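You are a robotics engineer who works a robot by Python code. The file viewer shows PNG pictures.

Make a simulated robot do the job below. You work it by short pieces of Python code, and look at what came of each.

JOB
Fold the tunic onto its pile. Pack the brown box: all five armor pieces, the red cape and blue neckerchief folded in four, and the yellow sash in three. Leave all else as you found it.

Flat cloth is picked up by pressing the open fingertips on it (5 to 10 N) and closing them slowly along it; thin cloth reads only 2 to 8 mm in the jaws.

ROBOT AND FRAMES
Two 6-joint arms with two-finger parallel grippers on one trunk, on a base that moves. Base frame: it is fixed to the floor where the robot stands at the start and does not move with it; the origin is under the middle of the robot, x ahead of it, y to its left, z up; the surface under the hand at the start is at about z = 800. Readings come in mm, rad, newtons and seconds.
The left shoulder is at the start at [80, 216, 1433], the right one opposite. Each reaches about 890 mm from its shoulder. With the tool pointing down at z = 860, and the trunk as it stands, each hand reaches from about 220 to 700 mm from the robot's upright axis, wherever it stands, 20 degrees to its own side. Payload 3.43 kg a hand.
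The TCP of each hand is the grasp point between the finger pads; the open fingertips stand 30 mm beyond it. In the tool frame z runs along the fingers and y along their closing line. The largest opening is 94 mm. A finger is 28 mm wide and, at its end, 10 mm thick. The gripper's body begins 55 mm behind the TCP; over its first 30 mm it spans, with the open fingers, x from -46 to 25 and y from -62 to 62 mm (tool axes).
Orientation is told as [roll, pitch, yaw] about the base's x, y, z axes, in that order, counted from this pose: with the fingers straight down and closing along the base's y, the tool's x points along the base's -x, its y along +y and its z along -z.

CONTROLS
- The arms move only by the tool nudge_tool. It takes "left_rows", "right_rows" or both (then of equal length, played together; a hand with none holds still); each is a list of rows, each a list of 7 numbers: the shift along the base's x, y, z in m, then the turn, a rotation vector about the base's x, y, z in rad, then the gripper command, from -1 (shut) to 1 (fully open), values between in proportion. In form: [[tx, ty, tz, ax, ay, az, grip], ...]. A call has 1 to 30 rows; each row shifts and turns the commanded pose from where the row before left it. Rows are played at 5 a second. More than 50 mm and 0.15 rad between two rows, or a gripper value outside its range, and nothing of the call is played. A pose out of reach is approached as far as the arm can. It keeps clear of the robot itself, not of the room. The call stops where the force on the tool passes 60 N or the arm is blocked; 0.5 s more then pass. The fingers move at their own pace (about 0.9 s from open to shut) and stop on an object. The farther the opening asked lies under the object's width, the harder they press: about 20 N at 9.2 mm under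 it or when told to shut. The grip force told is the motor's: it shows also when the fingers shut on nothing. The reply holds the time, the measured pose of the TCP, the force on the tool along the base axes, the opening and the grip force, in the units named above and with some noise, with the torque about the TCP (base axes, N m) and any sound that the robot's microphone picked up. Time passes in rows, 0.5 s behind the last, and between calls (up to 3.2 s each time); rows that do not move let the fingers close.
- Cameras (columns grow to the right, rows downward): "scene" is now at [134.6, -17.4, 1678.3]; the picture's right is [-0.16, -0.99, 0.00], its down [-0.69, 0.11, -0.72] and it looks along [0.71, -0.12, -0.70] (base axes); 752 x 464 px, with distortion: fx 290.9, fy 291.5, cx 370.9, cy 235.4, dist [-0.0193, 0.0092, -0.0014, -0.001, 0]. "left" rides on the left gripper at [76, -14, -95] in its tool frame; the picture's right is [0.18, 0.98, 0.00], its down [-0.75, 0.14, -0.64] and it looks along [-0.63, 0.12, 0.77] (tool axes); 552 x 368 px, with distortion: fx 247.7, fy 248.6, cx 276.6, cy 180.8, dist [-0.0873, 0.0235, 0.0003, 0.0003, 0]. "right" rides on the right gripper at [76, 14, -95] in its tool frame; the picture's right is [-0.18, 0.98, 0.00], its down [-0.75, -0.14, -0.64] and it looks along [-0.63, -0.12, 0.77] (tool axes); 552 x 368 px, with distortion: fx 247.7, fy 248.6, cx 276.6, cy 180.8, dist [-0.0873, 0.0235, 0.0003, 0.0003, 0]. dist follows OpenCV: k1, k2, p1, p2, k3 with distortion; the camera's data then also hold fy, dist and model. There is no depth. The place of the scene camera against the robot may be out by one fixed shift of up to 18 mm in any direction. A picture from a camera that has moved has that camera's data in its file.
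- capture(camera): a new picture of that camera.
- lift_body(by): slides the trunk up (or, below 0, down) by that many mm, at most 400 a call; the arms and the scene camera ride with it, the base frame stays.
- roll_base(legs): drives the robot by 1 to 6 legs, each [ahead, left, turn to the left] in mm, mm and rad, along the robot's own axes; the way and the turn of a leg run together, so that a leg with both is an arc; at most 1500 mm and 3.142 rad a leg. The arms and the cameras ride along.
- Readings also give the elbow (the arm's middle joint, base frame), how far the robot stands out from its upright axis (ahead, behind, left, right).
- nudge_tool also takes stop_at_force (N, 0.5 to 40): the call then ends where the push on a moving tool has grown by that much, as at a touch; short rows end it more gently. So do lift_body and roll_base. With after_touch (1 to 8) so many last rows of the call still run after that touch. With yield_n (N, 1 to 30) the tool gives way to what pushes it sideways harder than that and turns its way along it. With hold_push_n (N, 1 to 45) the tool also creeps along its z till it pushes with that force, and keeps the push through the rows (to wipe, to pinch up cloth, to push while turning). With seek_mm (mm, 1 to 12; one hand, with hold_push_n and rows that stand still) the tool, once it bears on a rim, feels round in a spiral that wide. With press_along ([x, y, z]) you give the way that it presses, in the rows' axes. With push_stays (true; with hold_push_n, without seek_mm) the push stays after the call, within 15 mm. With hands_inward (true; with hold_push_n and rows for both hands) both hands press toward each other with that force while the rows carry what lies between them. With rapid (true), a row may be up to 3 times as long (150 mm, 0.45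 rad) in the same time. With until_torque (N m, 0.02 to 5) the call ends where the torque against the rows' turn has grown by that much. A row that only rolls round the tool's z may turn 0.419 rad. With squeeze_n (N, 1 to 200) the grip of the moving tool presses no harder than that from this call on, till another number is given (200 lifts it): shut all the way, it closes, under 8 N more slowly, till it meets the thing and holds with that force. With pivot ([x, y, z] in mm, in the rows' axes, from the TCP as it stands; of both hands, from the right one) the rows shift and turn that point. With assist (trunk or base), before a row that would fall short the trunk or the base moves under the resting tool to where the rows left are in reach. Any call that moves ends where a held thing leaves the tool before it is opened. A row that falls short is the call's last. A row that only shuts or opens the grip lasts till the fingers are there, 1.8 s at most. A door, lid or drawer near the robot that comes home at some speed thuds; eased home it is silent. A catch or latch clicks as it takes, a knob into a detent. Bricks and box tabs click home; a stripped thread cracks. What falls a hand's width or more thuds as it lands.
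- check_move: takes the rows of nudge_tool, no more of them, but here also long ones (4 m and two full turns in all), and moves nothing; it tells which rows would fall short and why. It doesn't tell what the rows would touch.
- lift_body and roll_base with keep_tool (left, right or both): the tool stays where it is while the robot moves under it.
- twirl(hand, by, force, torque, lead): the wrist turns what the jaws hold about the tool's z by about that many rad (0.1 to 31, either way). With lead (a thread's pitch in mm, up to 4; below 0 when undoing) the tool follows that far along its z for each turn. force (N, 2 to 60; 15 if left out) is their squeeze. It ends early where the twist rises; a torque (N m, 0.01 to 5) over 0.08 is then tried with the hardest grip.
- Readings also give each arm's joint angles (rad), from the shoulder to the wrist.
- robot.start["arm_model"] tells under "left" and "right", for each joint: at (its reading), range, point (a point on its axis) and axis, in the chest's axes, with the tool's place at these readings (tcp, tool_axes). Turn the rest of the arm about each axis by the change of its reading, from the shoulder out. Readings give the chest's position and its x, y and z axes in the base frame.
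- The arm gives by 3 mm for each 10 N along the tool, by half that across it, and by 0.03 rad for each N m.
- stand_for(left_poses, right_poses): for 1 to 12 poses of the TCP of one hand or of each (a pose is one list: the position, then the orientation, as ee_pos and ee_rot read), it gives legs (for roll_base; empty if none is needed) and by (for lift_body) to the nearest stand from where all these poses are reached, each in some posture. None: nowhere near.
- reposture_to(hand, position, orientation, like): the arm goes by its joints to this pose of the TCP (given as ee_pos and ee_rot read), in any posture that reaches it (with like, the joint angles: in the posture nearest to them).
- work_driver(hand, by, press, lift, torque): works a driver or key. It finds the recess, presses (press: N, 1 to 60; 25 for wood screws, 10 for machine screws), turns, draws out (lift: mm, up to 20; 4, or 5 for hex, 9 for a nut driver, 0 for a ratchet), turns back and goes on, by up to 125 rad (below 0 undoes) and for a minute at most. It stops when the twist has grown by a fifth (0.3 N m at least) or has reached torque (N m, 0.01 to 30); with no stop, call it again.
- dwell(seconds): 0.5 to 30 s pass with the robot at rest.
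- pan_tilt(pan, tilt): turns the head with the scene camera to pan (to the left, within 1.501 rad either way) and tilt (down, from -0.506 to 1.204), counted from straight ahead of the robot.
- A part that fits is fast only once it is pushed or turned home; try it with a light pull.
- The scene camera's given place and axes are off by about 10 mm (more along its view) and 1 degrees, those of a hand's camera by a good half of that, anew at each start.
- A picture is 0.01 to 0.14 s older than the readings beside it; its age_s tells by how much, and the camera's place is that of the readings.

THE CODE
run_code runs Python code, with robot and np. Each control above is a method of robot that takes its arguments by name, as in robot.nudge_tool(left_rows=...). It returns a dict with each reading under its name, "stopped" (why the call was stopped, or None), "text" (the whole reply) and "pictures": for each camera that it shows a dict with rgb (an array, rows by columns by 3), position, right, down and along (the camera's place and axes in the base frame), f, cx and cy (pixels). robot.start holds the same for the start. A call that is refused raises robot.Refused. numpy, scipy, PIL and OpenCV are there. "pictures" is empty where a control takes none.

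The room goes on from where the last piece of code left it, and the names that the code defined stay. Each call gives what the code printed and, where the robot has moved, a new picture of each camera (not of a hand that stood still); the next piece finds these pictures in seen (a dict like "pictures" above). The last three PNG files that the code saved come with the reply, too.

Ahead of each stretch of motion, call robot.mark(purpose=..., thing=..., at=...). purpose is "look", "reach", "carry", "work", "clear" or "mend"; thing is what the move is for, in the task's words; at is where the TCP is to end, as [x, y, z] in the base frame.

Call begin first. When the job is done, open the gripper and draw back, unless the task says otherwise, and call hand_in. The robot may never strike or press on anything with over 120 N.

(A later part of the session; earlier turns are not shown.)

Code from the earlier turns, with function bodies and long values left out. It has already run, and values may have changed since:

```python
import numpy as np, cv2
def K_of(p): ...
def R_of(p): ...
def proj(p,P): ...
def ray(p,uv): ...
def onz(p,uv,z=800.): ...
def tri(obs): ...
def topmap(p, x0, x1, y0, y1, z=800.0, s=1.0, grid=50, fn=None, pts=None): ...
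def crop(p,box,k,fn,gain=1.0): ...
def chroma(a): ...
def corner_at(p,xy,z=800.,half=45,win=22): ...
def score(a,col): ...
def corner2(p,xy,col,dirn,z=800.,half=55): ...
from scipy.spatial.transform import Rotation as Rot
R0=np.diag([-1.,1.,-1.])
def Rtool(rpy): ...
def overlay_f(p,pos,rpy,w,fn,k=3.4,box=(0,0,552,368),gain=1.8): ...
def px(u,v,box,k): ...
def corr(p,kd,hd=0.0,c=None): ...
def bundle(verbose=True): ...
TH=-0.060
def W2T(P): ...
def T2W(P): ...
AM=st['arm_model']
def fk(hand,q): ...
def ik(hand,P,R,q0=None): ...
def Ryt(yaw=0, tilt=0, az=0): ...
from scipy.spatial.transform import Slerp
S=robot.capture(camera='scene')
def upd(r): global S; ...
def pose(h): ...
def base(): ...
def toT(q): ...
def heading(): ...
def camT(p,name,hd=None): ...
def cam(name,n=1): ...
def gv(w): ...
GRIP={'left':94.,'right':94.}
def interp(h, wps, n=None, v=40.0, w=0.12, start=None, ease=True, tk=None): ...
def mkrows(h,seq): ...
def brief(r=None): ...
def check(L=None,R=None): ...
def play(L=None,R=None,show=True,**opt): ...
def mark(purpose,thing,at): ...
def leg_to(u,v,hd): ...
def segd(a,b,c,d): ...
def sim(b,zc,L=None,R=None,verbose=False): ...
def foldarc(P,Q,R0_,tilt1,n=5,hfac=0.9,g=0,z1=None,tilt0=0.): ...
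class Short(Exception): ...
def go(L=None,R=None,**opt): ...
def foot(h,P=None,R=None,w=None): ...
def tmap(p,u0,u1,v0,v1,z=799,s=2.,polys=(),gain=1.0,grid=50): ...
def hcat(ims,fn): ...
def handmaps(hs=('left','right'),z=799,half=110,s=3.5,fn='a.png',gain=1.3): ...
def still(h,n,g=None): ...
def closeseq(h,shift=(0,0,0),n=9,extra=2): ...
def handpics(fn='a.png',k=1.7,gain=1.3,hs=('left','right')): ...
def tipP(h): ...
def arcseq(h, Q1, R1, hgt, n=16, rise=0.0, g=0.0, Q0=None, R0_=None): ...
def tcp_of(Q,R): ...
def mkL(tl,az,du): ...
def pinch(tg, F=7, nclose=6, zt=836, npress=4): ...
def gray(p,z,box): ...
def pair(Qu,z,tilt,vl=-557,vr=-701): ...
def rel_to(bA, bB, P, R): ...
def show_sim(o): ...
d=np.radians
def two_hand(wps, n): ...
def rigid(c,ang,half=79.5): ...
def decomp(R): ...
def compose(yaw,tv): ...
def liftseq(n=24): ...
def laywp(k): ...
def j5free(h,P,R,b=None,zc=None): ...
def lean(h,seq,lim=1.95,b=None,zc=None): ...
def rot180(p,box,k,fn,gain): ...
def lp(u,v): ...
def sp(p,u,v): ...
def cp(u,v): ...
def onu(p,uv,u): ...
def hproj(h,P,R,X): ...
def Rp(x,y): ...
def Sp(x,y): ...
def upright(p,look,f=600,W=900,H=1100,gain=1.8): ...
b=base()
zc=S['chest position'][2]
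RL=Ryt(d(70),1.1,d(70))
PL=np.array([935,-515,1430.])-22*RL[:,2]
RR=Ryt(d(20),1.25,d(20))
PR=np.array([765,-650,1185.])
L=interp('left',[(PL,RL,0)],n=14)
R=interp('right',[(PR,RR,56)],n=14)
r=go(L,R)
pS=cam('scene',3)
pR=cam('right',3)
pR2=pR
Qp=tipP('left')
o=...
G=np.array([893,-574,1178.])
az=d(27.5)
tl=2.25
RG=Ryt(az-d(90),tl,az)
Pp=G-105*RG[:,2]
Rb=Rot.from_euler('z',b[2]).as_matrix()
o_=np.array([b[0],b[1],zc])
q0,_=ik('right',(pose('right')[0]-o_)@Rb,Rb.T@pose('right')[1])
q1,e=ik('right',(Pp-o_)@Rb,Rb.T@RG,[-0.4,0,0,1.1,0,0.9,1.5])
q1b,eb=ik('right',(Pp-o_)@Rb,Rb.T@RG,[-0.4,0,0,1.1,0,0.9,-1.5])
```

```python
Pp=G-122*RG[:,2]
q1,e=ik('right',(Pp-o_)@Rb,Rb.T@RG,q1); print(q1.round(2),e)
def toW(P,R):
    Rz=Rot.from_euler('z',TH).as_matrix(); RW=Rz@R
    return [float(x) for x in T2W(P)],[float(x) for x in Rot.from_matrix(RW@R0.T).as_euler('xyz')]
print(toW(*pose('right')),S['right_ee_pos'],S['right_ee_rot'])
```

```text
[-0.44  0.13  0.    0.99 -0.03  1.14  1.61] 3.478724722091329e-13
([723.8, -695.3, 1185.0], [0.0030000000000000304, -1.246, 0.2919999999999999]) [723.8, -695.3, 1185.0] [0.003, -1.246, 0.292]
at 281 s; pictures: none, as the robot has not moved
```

```python
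pos,rot=toW(Pp,RG)
mark('reach','red cape',Pp)
r=upd(robot.reposture_to(hand='right',position=pos,orientation=rot,like=[float(x) for x in q1])); brief(r)
pR=cam('right',3); pS=cam('scene',3)
upright(pR,G,f=700,W=1100,H=1000,gain=2.2).save('a.png')
crop(pS,(290,70,450,290),4.5,'b.png',1.9)
```

```text
Traceback (most recent call last):
  File "code91", line 3, in <module>
    r=upd(robot.reposture_to(hand='right',position=pos,orientation=rot,like=[float(x) for x in q1])); brief(r)
          ~~~~~~~~~~~~~~~~~~^^^^^^^^^^^^^^^^^^^^^^^^^^^^^^^^^^^^^^^^^^^^^^^^^^^^^^^^^^^^^^^^^^^^^^^
Refused: it found no way there; nothing moved
at 281 s; pictures: scene
```

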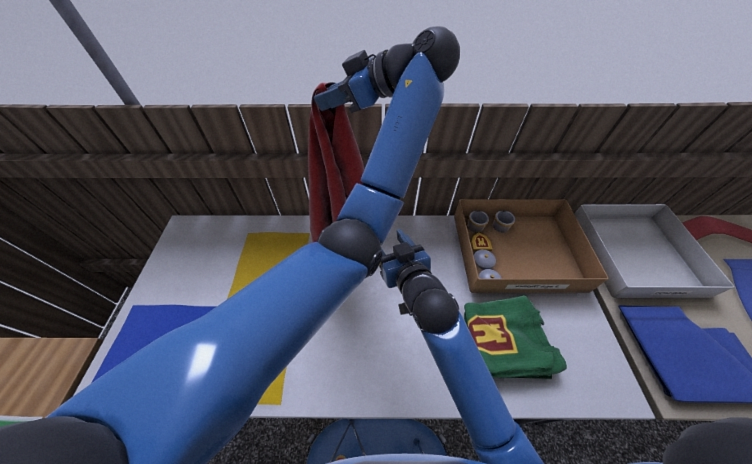

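```python
def jrows(h,q1,n,g1=None,off_end=True):
    b=base(); Rb=Rot.from_euler('z',b[2]).as_matrix(); o_=np.array([b[0],b[1],S['chest position'][2]])
    P,R=pose(h); q0,_=ik(h,(P-o_)@Rb,Rb.T@R,S[h+'_joint angles'])
    sp=np.ones(n); sp[0]=.5; sp[-1]=.4; sp[1]=.85; sp[-2]=.75; ss=np.cumsum(sp)/sp.sum(); out=[]
    for s in ss:
        t,Rt,_=fk(h,q0+(q1-q0)*s); out.append((t@Rb.T+o_,Rb@Rt,GRIP[h]+((g1 if g1 is not None else GRIP[h])-GRIP[h])*s))
    return out
Rr=jrows('right',q1,18,36)
print(check(None,Rr))
Rr2=interp('right',[(Pp,RG,36)],n=18)
print(check(None,Rr2))
```

```text
right hand would fall short: row 8 (row 8: the arm can't take that pose from this posture; short by 6.0 mm and 0.087 rad; another posture of the arm reaches the last pose; with assist the robot looks for a place from which the rows are in reach)
right hand would fall short: row 15, 16, 17 (row 15: joint 4 at its end (1 is at the shoulder); short by 6.0 mm and 0.087 rad; another posture of the arm reaches the last pose; with assist the robot looks for a place from which the rows are in reach)
at 281 s; pictures: scene
```

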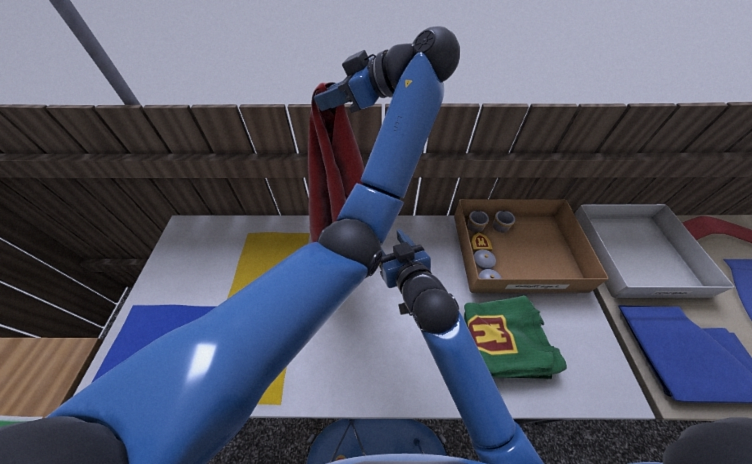

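```python
for n in (14,15,16,17,19,20):
    Rr=jrows('right',q1,n,36); a=np.array(mkrows('right',Rr))
    print(n,np.linalg.norm(a[:,3:6],axis=1).max().round(3),check(None,Rr)[:140])
for azd in (0,10,40,50):
    for tl_ in (2.1,2.25):
        R_=Ryt(d(azd-90),tl_,d(azd)); P_=G-122*R_[:,2]
        Rr=interp('right',[(P_,R_,36),(G+5*R_[:,2],R_,36)],n=26,tk=[0,0.75,1])
        print(azd,tl_,check(None,Rr)[:160])
```

```text
14 0.151 right hand would fall short: row 6 (row 6: the arm can't take that pose from this posture; short by 3.0 mm and 0.035 rad; another posture of
15 0.14 every row is in reach
16 0.13 right hand would fall short: row 7 (row 7: the arm can't take that pose from this posture; short by 4.0 mm and 0.052 rad; another posture of
17 0.122 every row is in reach
19 0.108 every row is in reach
20 0.102 right hand would fall short: row 9 (row 9: the arm can't take that pose from this posture; short by 6.0 mm and 0.087 rad; another posture of
0 2.1 right hand would fall short: row 12, 13, 14, 15, 16, 17, 18, 19 (row 12: joint 6 at its end (1 is at the shoulder); short by 4.0 mm and 0.087 rad; another postu
0 2.25 right hand would fall short: row 10, 11, 12, 13, 14, 15, 16, 17, 18, 19 (row 10: joint 6 at its end (1 is at the shoulder); short by 5.0 mm and 0.07 rad; anothe
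10 2.1 right hand would fall short: row 9, 10, 11, 12, 13, 15, 16, 17, 18, 19 (row 9: the arm can't take that pose from this posture; short by 4.0 mm and 0.07 rad; ano
10 2.25 right hand would fall short: row 8 (row 8: the arm can't take that pose from this posture; short by 7.0 mm and 0.105 rad; another posture of the arm reaches the
40 2.1 every row is in reach
40 2.25 every row is in reach
50 2.1 every row is in reach
50 2.25 every row is in reach
at 281 s; pictures: scene
```

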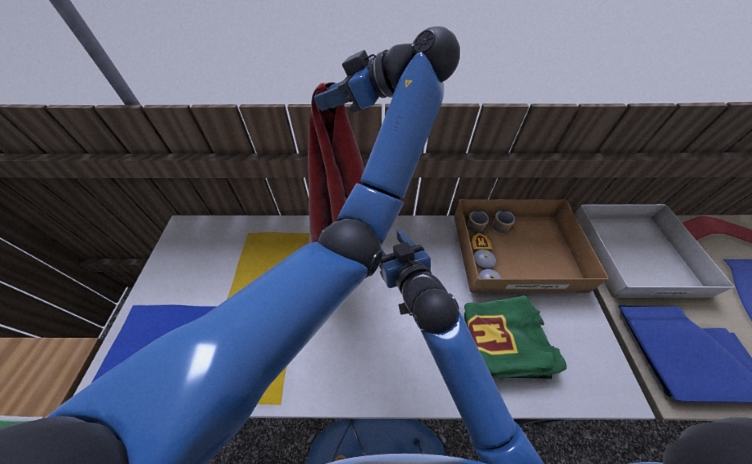

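```python
az=d(46); RG=Ryt(az-d(90),2.25,az); Pp=G-120*RG[:,2]
Rr=interp('right',[(Pp,RG,36)],n=20)
mark('reach','red cape',Pp)
r=go(None,Rr)
pR=cam('right',3); pS=cam('scene',3)
upright(pR,G,f=700,W=1100,H=1000,gain=2.2).save('a.png')
crop(pS,(290,70,450,290),4.5,'b.png',1.9)
```

```text
t=285.5 stopped=None base=[268.882, -627.005, 0.006] chest z=1502.6
 left: P=[929.1, -533.1, 1439.7] z=[0.31, 0.83, -0.46] y=[-0.94, 0.35, 0.0] F=[2.2, -0.7, -1.3] w=6.5 gf=19.6 q=[-0.517, 1.042, 0.0, 1.25, -1.292, -1.991, 0.944]
 right: P=[828.5, -640.7, 1102.0] z=[0.54, 0.56, 0.63] y=[-0.44, -0.45, 0.78] F=[1.5, -2.1, -3.9] w=36.0 gf=0.1 q=[-0.234, 0.223, 0.0, 0.852, 2.698, -1.285, -1.063]
 right joints allow a turn about the tool's z of: [4.014, -1.92]
at 286 s; pictures: scene, right, a.png, b.png
```

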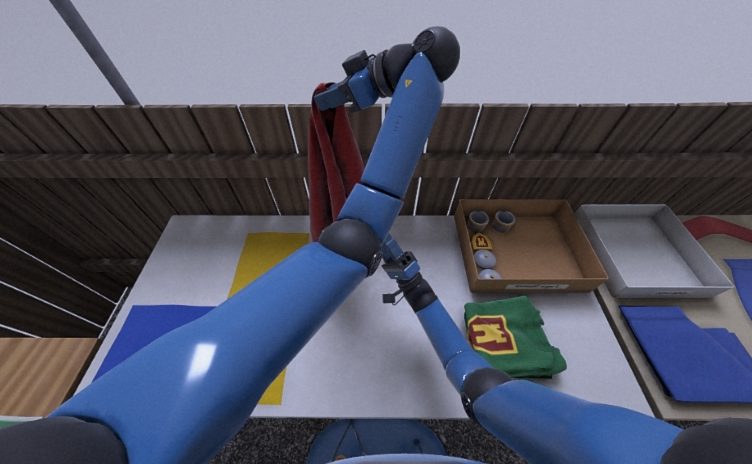

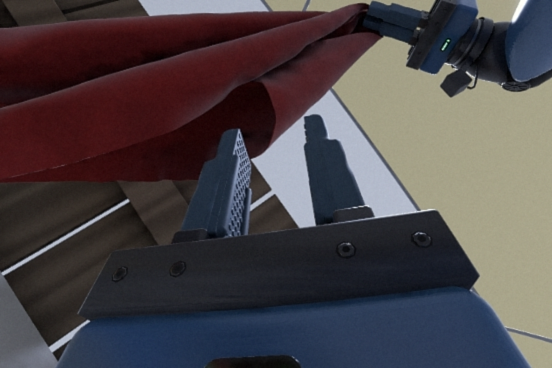

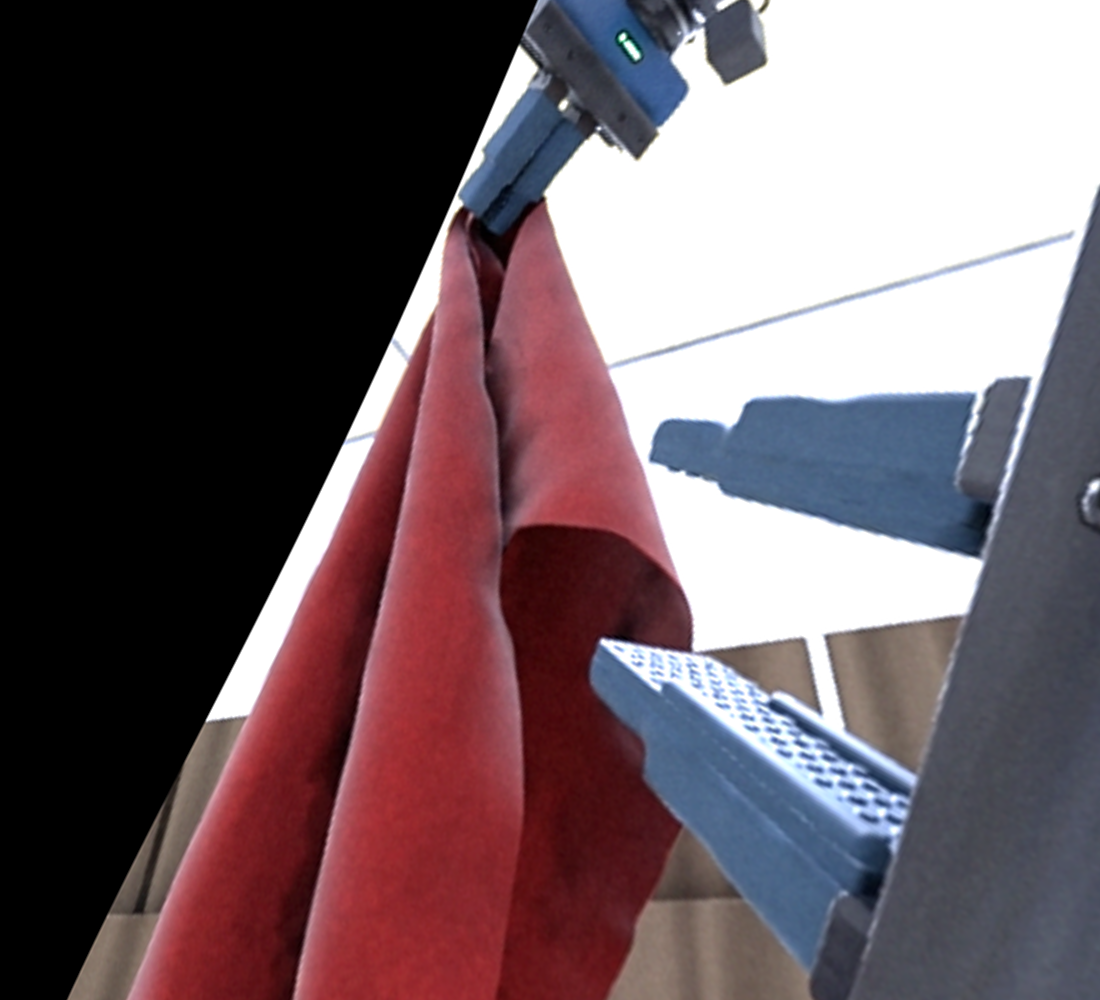

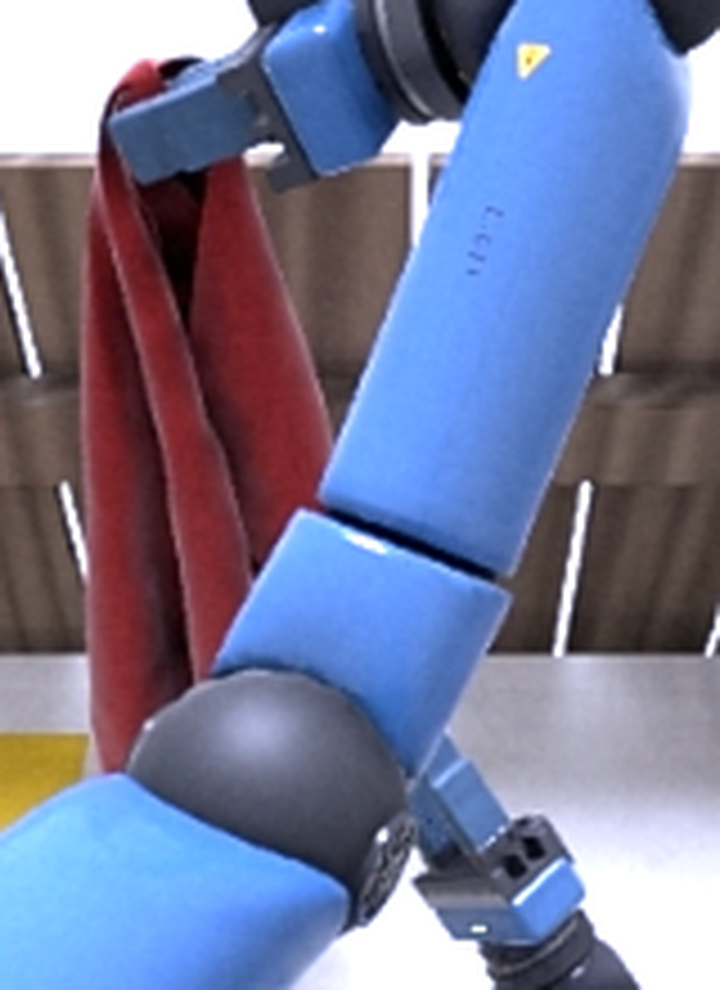

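```python
pR3=cam('right',4)
crop(pR3,(215,65,295,170),11,'a.png',2.6)
```

```text
at 286 s; pictures: a.png
```

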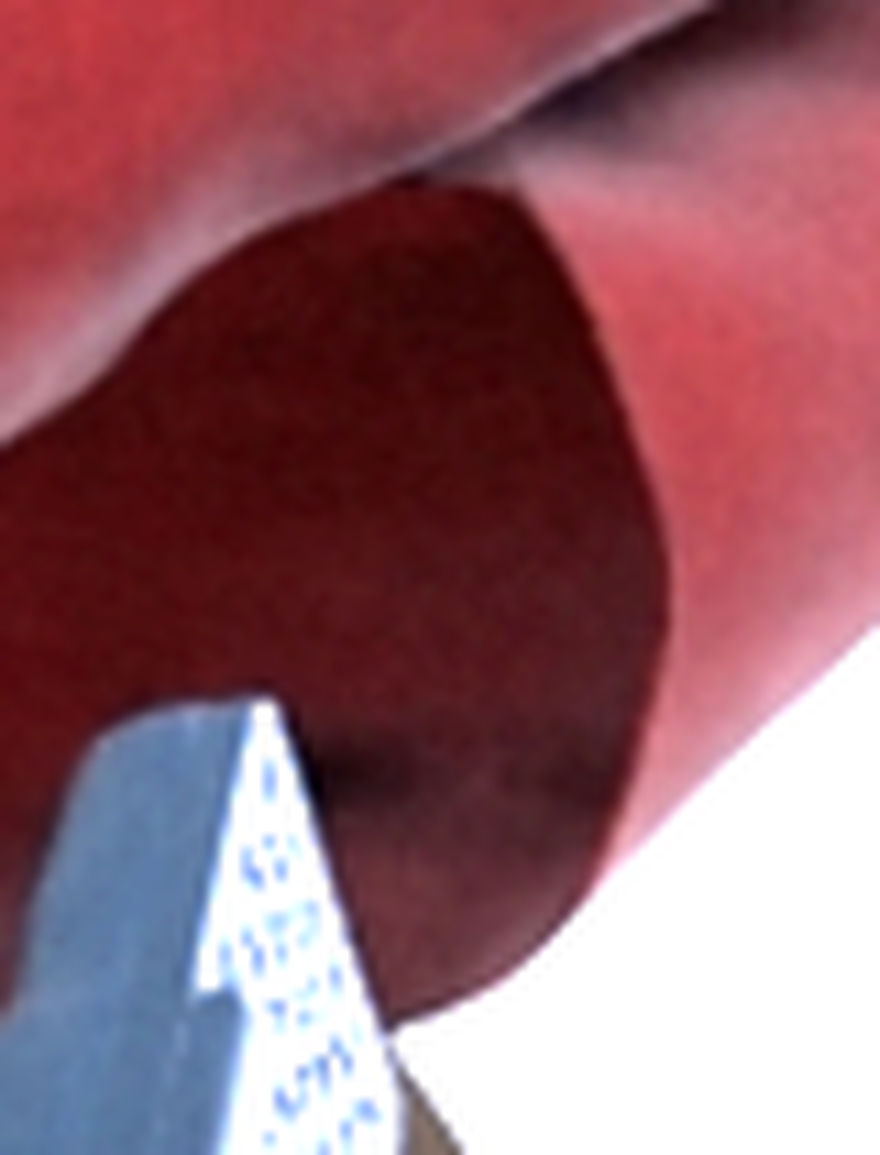

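```python
c3=np.array([(400,182),(460,182),(518,192),(560,260),(595,330),(630,430),(665,550),(668,630),(640,740),(605,860),(570,920),(480,990)])/11+[215,65]-0.5
c2=np.array([(652,512),(630,519),(580,521),(500,517),(400,511),(330,490),(260,450),(200,412),(175,375)])/8+[240,50]-0.5
def dens(c,k=40): return np.concatenate([np.linspace(c[i],c[i+1],k,endpoint=False) for i in range(len(c)-1)])
D2=dens(c2); out=[]
for uv in c3:
    dd=ray(pR3,[uv])[0]; o=np.array(pR3['position']); ts=np.arange(150,330,0.5); X=o+ts[:,None]*dd; pj=proj(pR2,X)
    e=np.linalg.norm(pj[:,None]-D2[None],axis=2).min(1); i=e.argmin(); out.append(X[i]); print(uv.round(1),X[i].round(),e[i].round(2),pj[i].round(1),np.linalg.norm(X[i]-Qp).round())
```

```text
[250.9  81. ] [ 930. -539. 1185.] 2.55 [323.5 113.2] 246.0
[256.3  81. ] [ 919. -547. 1183.] 0.59 [321.6 113.4] 249.0
[261.6  82. ] [ 911. -554. 1182.] 0.08 [319.1 114.2] 252.0
[265.4  88.1] [ 910. -561. 1181.] 0.09 [313.2 114.5] 255.0
[268.6  94.5] [ 910. -569. 1179.] 0.09 [307.2 114.5] 258.0
[271.8 103.6] [ 911. -577. 1177.] 0.07 [299.1 113.9] 262.0
[275.  114.5] [ 914. -587. 1174.] 0.11 [289.6 113.5] 266.0
[275.2 121.8] [ 916. -593. 1171.] 0.05 [283.6 111.6] 271.0
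[272.7 131.8] [ 923. -598. 1167.] 0.09 [276.4 108.2] 276.0
[269.5 142.7] [ 929. -604. 1160.] 0.1 [268.5 103.4] 284.0
[266.3 148.1] [ 937. -606. 1158.] 0.02 [265.1 101.4] 287.0
[258.1 154.5] [ 955. -604. 1154.] 0.06 [262.5  98.1] 290.0
at 286 s; pictures: none, as the robot has not moved
```

```python
G=np.array([913,-582,1175.]); az=d(46); RG=Ryt(az-d(90),2.32,az)
Pin=G+4*RG[:,2]+5*RG[:,1]
apex=np.array([940,-518,1450.]); r0=np.linalg.norm(Pin-apex)
def onsph(u,v,r): return np.array([u,v,apex[2]-np.sqrt(r*r-(u-apex[0])**2-(v-apex[1])**2)])
Pout=onsph(850,-575,r0-6); print(Pin,Pout,r0)
A1=interp('right',[(Pin-50*RG[:,2],RG,36),(Pin,RG,36)],n=9)
A2=interp('right',[(Pout,Ryt(d(42-90),2.3,d(42)),22)],n=9,start=A1[-1])
print(check(None,A1+A2))
mark('reach','red cape',Pin)
r=go(None,A1)
pa=cam('right',1)
mark('work','red cape',Pout)
r=go(None,interp('right',[(Pout,Ryt(d(42-90),2.3,d(42)),22)],n=9))
pR=cam('right',3)
hcat([upright(pa,Pin,f=600,W=900,H=900,gain=2.2),upright(pR,Pout,f=600,W=900,H=900,gain=2.2)],'a.png')
```

```text
[ 912.66909697 -582.34266012 1181.38538074] [ 850.         -575.         1200.20603778] 277.56219096143684
every row is in reach
t=287.7 stopped=None base=[268.882, -627.005, 0.006] chest z=1502.6
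 left: P=[929.0, -533.2, 1439.8] z=[0.31, 0.83, -0.46] y=[-0.94, 0.35, 0.0] F=[2.4, -1.1, -1.2] w=6.5 gf=20.0 q=[-0.517, 1.042, 0.0, 1.25, -1.292, -1.991, 0.944]
 right: P=[912.9, -582.3, 1181.1] z=[0.51, 0.53, 0.68] y=[-0.47, -0.48, 0.74] F=[2.5, -1.9, -1.6] w=36.0 gf=0.0 q=[-0.316, 0.504, 0.0, 0.656, 2.768, -1.241, -1.107]
 right joints allow a turn about the tool's z of: [4.014, -1.745]
t=290.3 stopped=None base=[268.882, -627.005, 0.006] chest z=1502.6
 left: P=[929.0, -533.3, 1439.8] z=[0.31, 0.83, -0.46] y=[-0.94, 0.35, 0.0] F=[2.6, -2.4, -0.2] w=6.5 gf=20.2 q=[-0.517, 1.042, 0.0, 1.25, -1.292, -1.991, 0.944]
 right: P=[850.0, -575.3, 1199.7] z=[0.56, 0.5, 0.67] y=[-0.5, -0.44, 0.75] F=[1.0, -1.1, -1.3] w=25.8 gf=0.1 q=[-0.405, 0.22, 0.0, 1.169, 2.852, -0.956, -1.183]
 right joints allow a turn about the tool's z of: [4.189, -1.745]
at 291 s; pictures: scene, right, a.png
```

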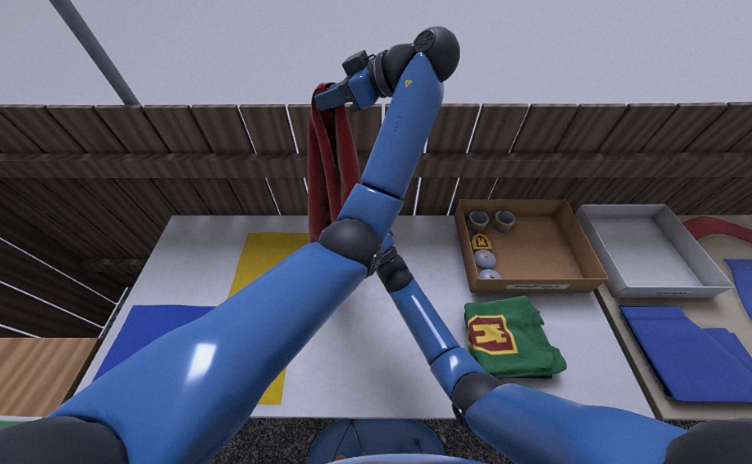

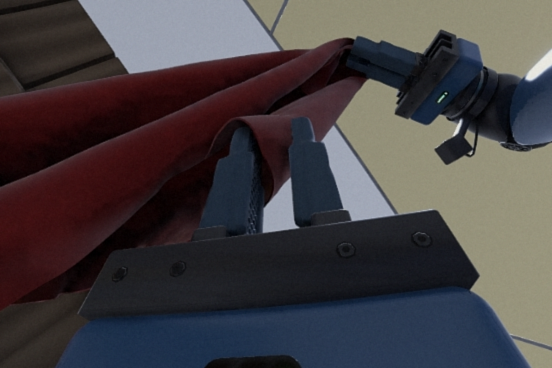

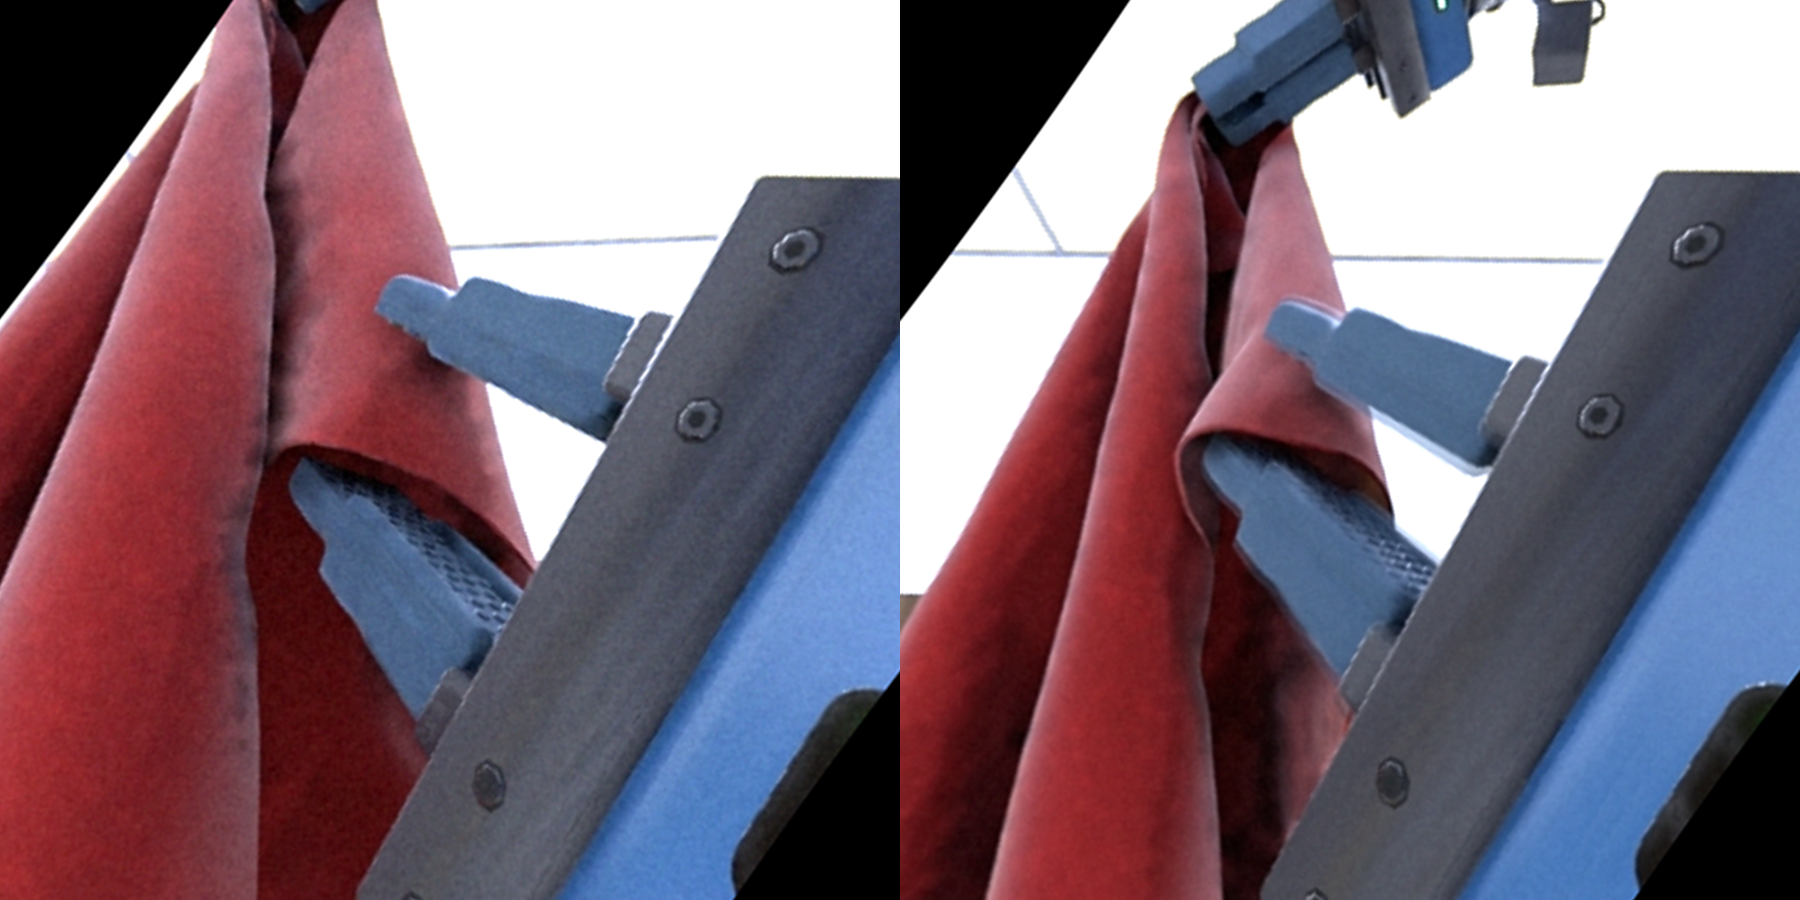

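```python
P,R=pose('right'); R2=Ryt(d(46-90),2.26,d(46))
P1=P+9*R[:,2]-9*R[:,1]
A1=interp('right',[(P1,R2,0)],n=6)+[(P1,R2,0)]*2
mark('work','red cape',P1)
r=go(None,A1)
Qr=tipP('right'); rr=np.linalg.norm(Qr-apex); print(Qr,rr)
R3=Ryt(d(58-90),2.2,d(58)); Q2=onsph(835,-625,rr-3)
A2=interp('right',[(tcp_of(Q2,R3),R3,0)],n=8)
mark('work','red cape',A2[-1][0])
r=go(None,A2)
pR=cam('right',3); pS=cam('scene',3)
upright(pR,Q2,f=600,W=1200,H=1000,gain=2.2).save('a.png')
```

```text
t=292.6 stopped=None base=[268.882, -627.005, 0.006] chest z=1502.6
 left: P=[928.9, -533.4, 1439.9] z=[0.31, 0.83, -0.46] y=[-0.94, 0.35, 0.0] F=[3.1, -2.6, -0.5] w=6.5 gf=20.3 q=[-0.517, 1.042, 0.0, 1.25, -1.292, -1.991, 0.944]
 right: P=[859.0, -567.2, 1199.1] z=[0.53, 0.56, 0.64] y=[-0.44, -0.46, 0.77] F=[1.0, -1.5, -2.1] w=6.5 gf=20.0 q=[-0.384, 0.251, 0.0, 1.143, 2.749, -0.951, -1.059]
 right joints allow a turn about the tool's z of: [4.014, -1.92]
[ 870.70919222 -554.99803217 1213.12423108] 249.56001348224672
t=294.8 stopped=None base=[268.882, -627.005, 0.006] chest z=1502.6
 left: P=[928.6, -533.3, 1440.0] z=[0.31, 0.83, -0.46] y=[-0.94, 0.35, 0.0] F=[2.4, -2.1, -0.1] w=6.5 gf=19.7 q=[-0.517, 1.042, 0.0, 1.25, -1.292, -1.991, 0.944]
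 right: P=[825.8, -640.1, 1241.3] z=[0.43, 0.68, 0.59] y=[-0.31, -0.5, 0.81] F=[0.8, -1.9, -1.7] w=6.5 gf=20.1 q=[-0.159, 0.106, 0.0, 1.499, 2.327, -0.986, -0.45]
 right joints allow a turn about the tool's z of: [3.316, -2.443]
at 295 s; pictures: scene, right, a.png
```

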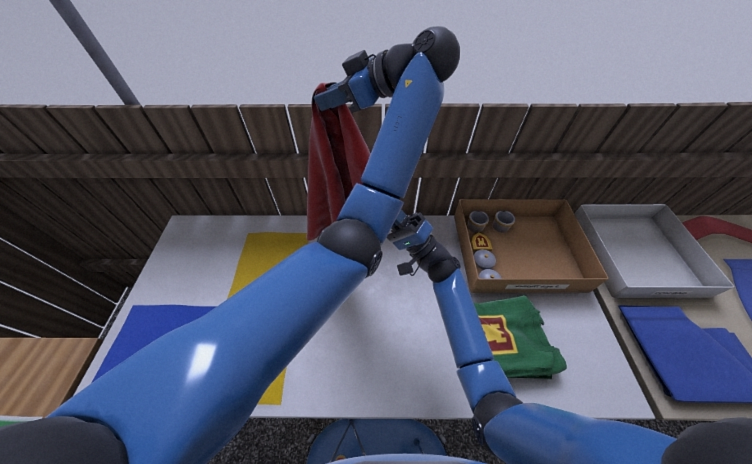

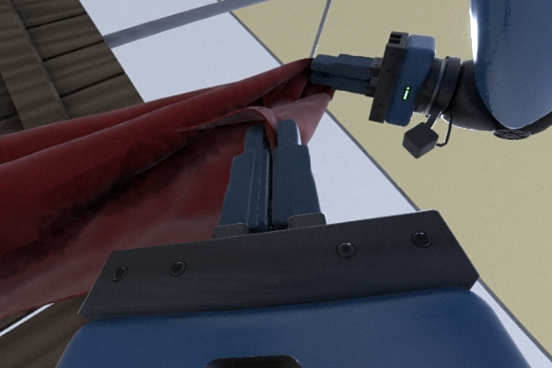

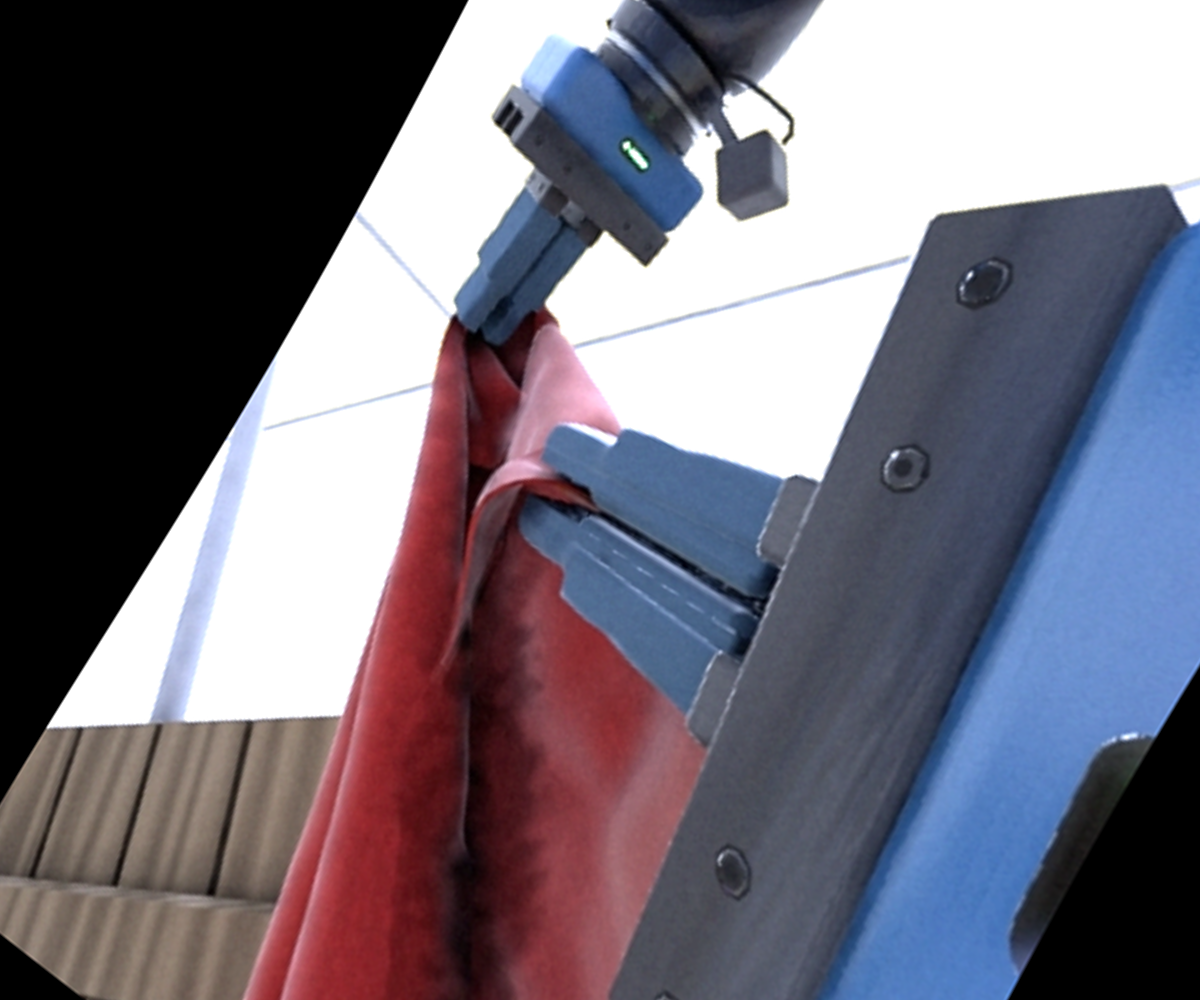

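```python
Qr=tipP('right'); rr=np.linalg.norm(Qr-apex); P,R=pose('right'); print(Qr,rr)
R4=Ryt(d(48-90),2.2,d(48)); Qm=onsph(826,-597,rr-6); Q4=onsph(818,-566,rr-11)
A=[(P,R,13)]*2+interp('right',[(tcp_of(Qm,R),R,13),(tcp_of(Q4,R4),R4,13)],n=10,start=(P,R,13))
print(check(None,A))
mark('work','red cape',A[-1][0])
r=go(None,A)
pR=cam('right',3)
upright(pR,Q4,f=600,W=1200,H=1000,gain=2.2).save('a.png')
```

```text
[ 835.14636559 -625.0656835  1254.300301  ] 246.48674897421967
every row is in reach
t=301.9 stopped=None base=[268.882, -627.005, 0.006] chest z=1502.6
 left: P=[928.8, -533.3, 1439.9] z=[0.31, 0.83, -0.46] y=[-0.94, 0.35, 0.0] F=[2.5, -0.7, -0.6] w=6.5 gf=20.2 q=[-0.517, 1.042, 0.0, 1.25, -1.292, -1.991, 0.944]
 right: P=[805.5, -579.0, 1241.5] z=[0.55, 0.6, 0.59] y=[-0.39, -0.44, 0.81] F=[3.6, -2.4, -0.5] w=13.3 gf=0.1 q=[-0.389, 0.045, 0.0, 1.578, 2.581, -0.702, -0.85]
 right joints allow a turn about the tool's z of: [3.84, -2.094]
at 302 s; pictures: scene, right, a.png
```

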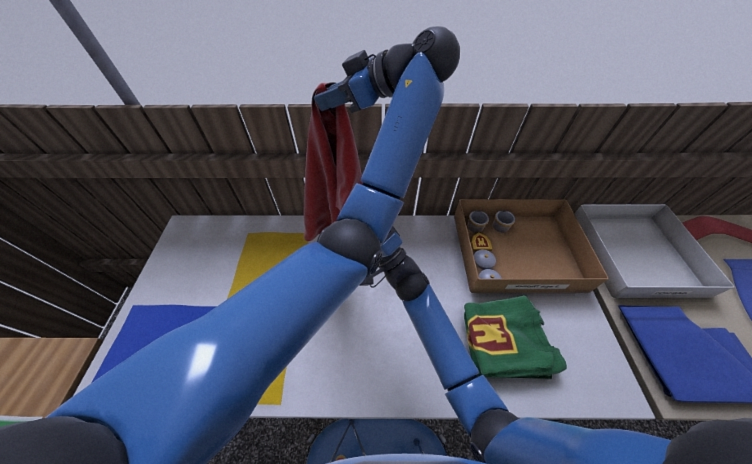

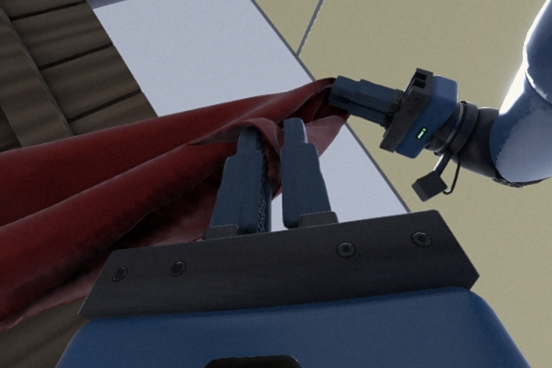

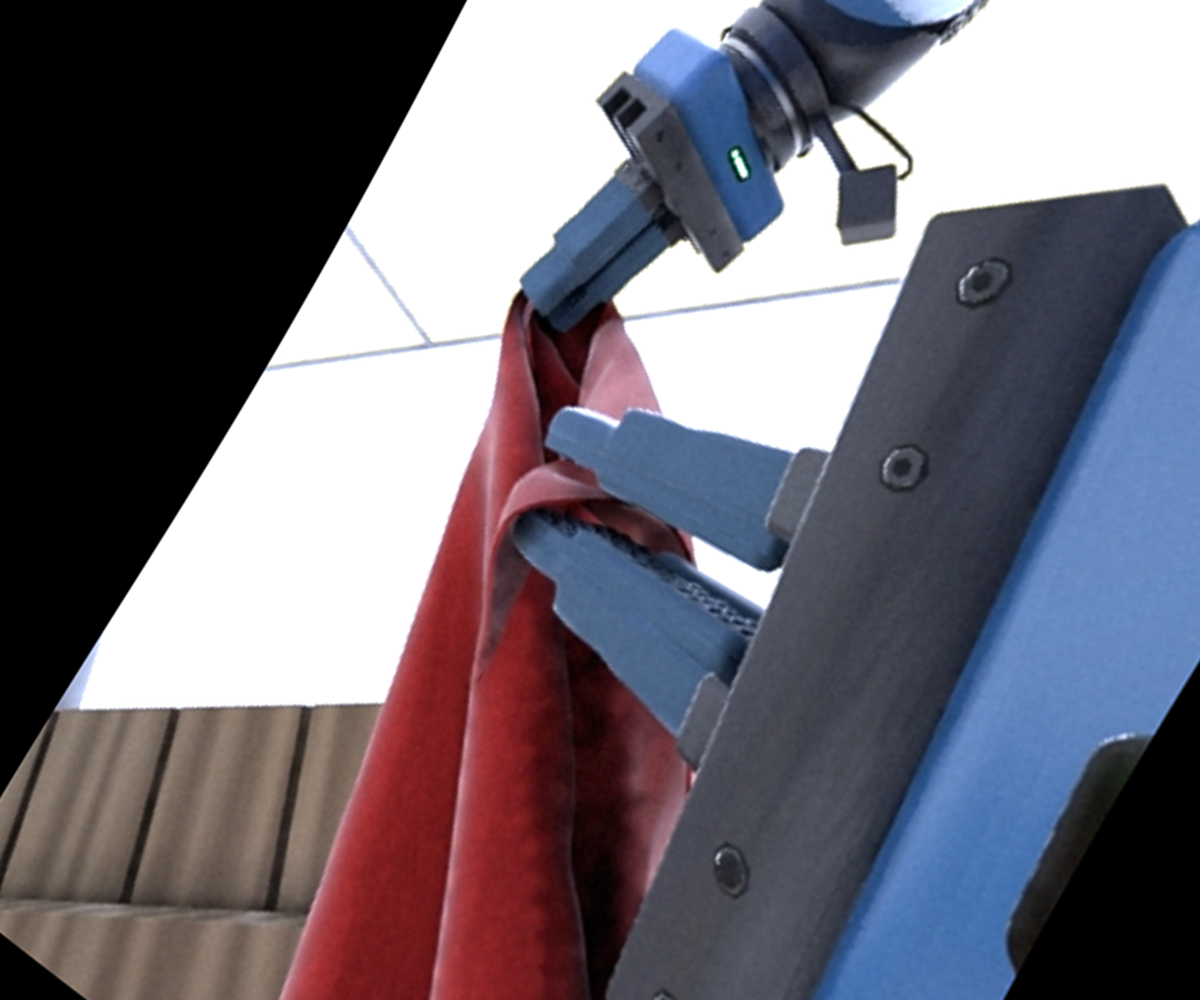

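```python
P,R=pose('right'); PLn,RLn=pose('left')
QL0=tipP('left'); QR0=tipP('right')
RL=Ryt(0,0.95,0); QL=np.array([930,-530,1370.])
RR=Ryt(d(-20),1.25,d(70)); QR=np.array([925,-778,1350.])
n=20; sp=np.ones(n); sp[0]=.5; sp[1]=.85; sp[-1]=.4; sp[-2]=.75; ss=np.cumsum(sp)/sp.sum()
slL=Slerp([0,1],Rot.from_matrix([RLn,RL])); slR=Slerp([0,1],Rot.from_matrix([R,RR]))
e0=QR0-QL0; e1=QR-QL; l0=np.linalg.norm(e0); l1=np.linalg.norm(e1); print(l0,l1)
L=[];Rr=[]
for s in np.clip(ss,0,1):
    ql=QL0+(QL-QL0)*s; e=e0/l0*(1-s)+e1/l1*s; e*= (l0+(l1-l0)*s)/np.linalg.norm(e); qr=ql+e
    a=slL([s]).as_matrix()[0]; c=slR([s]).as_matrix()[0]
    L.append((tcp_of(ql,a),a,0)); Rr.append((tcp_of(qr,c),c,0))
L=[(PLn,RLn,0)]*4+L; Rr=[(P,R,0)]*4+Rr
print(check(L,Rr)); o=sim(b,zc,L[-8:],Rr[-8:]); show_sim(o)
```

```text
217.51528898603607 248.85537968868584
every row is in reach
err 0.0 0.0 elbow 1.92 2.06 1.61 1.82 j5 -1.78 -1.72 col 337.0 331.0 gap 283.0
at 302 s; pictures: scene
```

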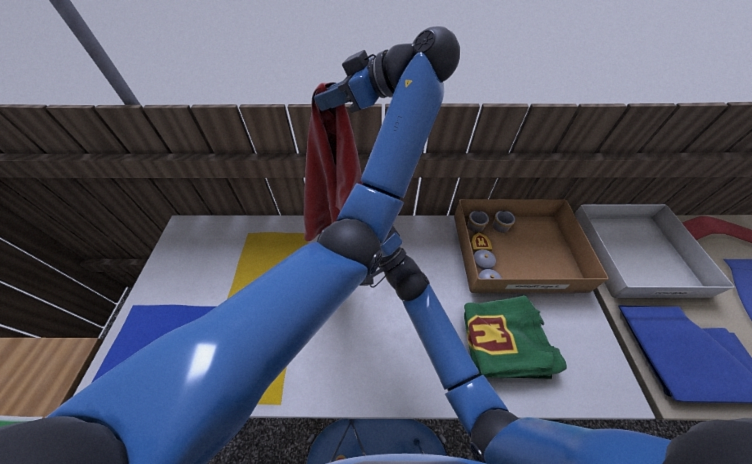

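```python
brief()
print(np.linalg.norm(pose('right')[0]-Rr[0][0]).round(1),np.linalg.norm(pose('left')[0]-L[0][0]).round(1),GRIP)
assert np.linalg.norm(pose('right')[0]-Rr[0][0])<3 and np.linalg.norm(pose('left')[0]-L[0][0])<3
mark('work','red cape',Rr[-1][0])
r=go(L,Rr)
pS=cam('scene',2)
crop(pS,(250,70,530,330),4,'b.png',1.8)
handpics(gain=1.8)
```

```text
t=301.9 stopped=None base=[268.882, -627.005, 0.006] chest z=1502.6
 left: P=[928.8, -533.3, 1439.9] z=[0.31, 0.83, -0.46] y=[-0.94, 0.35, 0.0] F=[2.5, -0.7, -0.6] w=6.5 gf=20.2 q=[-0.517, 1.042, 0.0, 1.25, -1.292, -1.991, 0.944]
 right: P=[805.5, -579.0, 1241.5] z=[0.55, 0.6, 0.59] y=[-0.39, -0.44, 0.81] F=[3.6, -2.4, -0.5] w=13.3 gf=0.1 q=[-0.389, 0.045, 0.0, 1.578, 2.581, -0.702, -0.85]
 right joints allow a turn about the tool's z of: [3.84, -2.094]
0.0 0.0 {'left': np.float64(0.0), 'right': np.float64(13.0)}
t=308.0 stopped=None base=[268.882, -627.005, 0.006] chest z=1502.6
 left: P=[912.3, -530.0, 1382.5] z=[0.81, -0.0, -0.58] y=[0.0, 1.0, -0.0] F=[2.1, 1.2, -0.7] w=6.5 gf=20.6 q=[-0.29, 0.63, 0.0, 2.065, -0.23, -1.758, 0.126]
 right: P=[918.6, -797.4, 1356.7] z=[0.33, 0.89, -0.31] y=[0.11, 0.3, 0.95] F=[1.7, -1.4, -1.9] w=2.0 gf=20.5 q=[0.269, 0.674, 0.0, 1.607, 1.272, -1.714, 0.7]
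 left joints allow a turn about the tool's z of: [3.142, -2.793] | right joints allow a turn about the tool's z of: [2.269, -3.665]
at 309 s; pictures: scene, right, left, b.png, a.png
```

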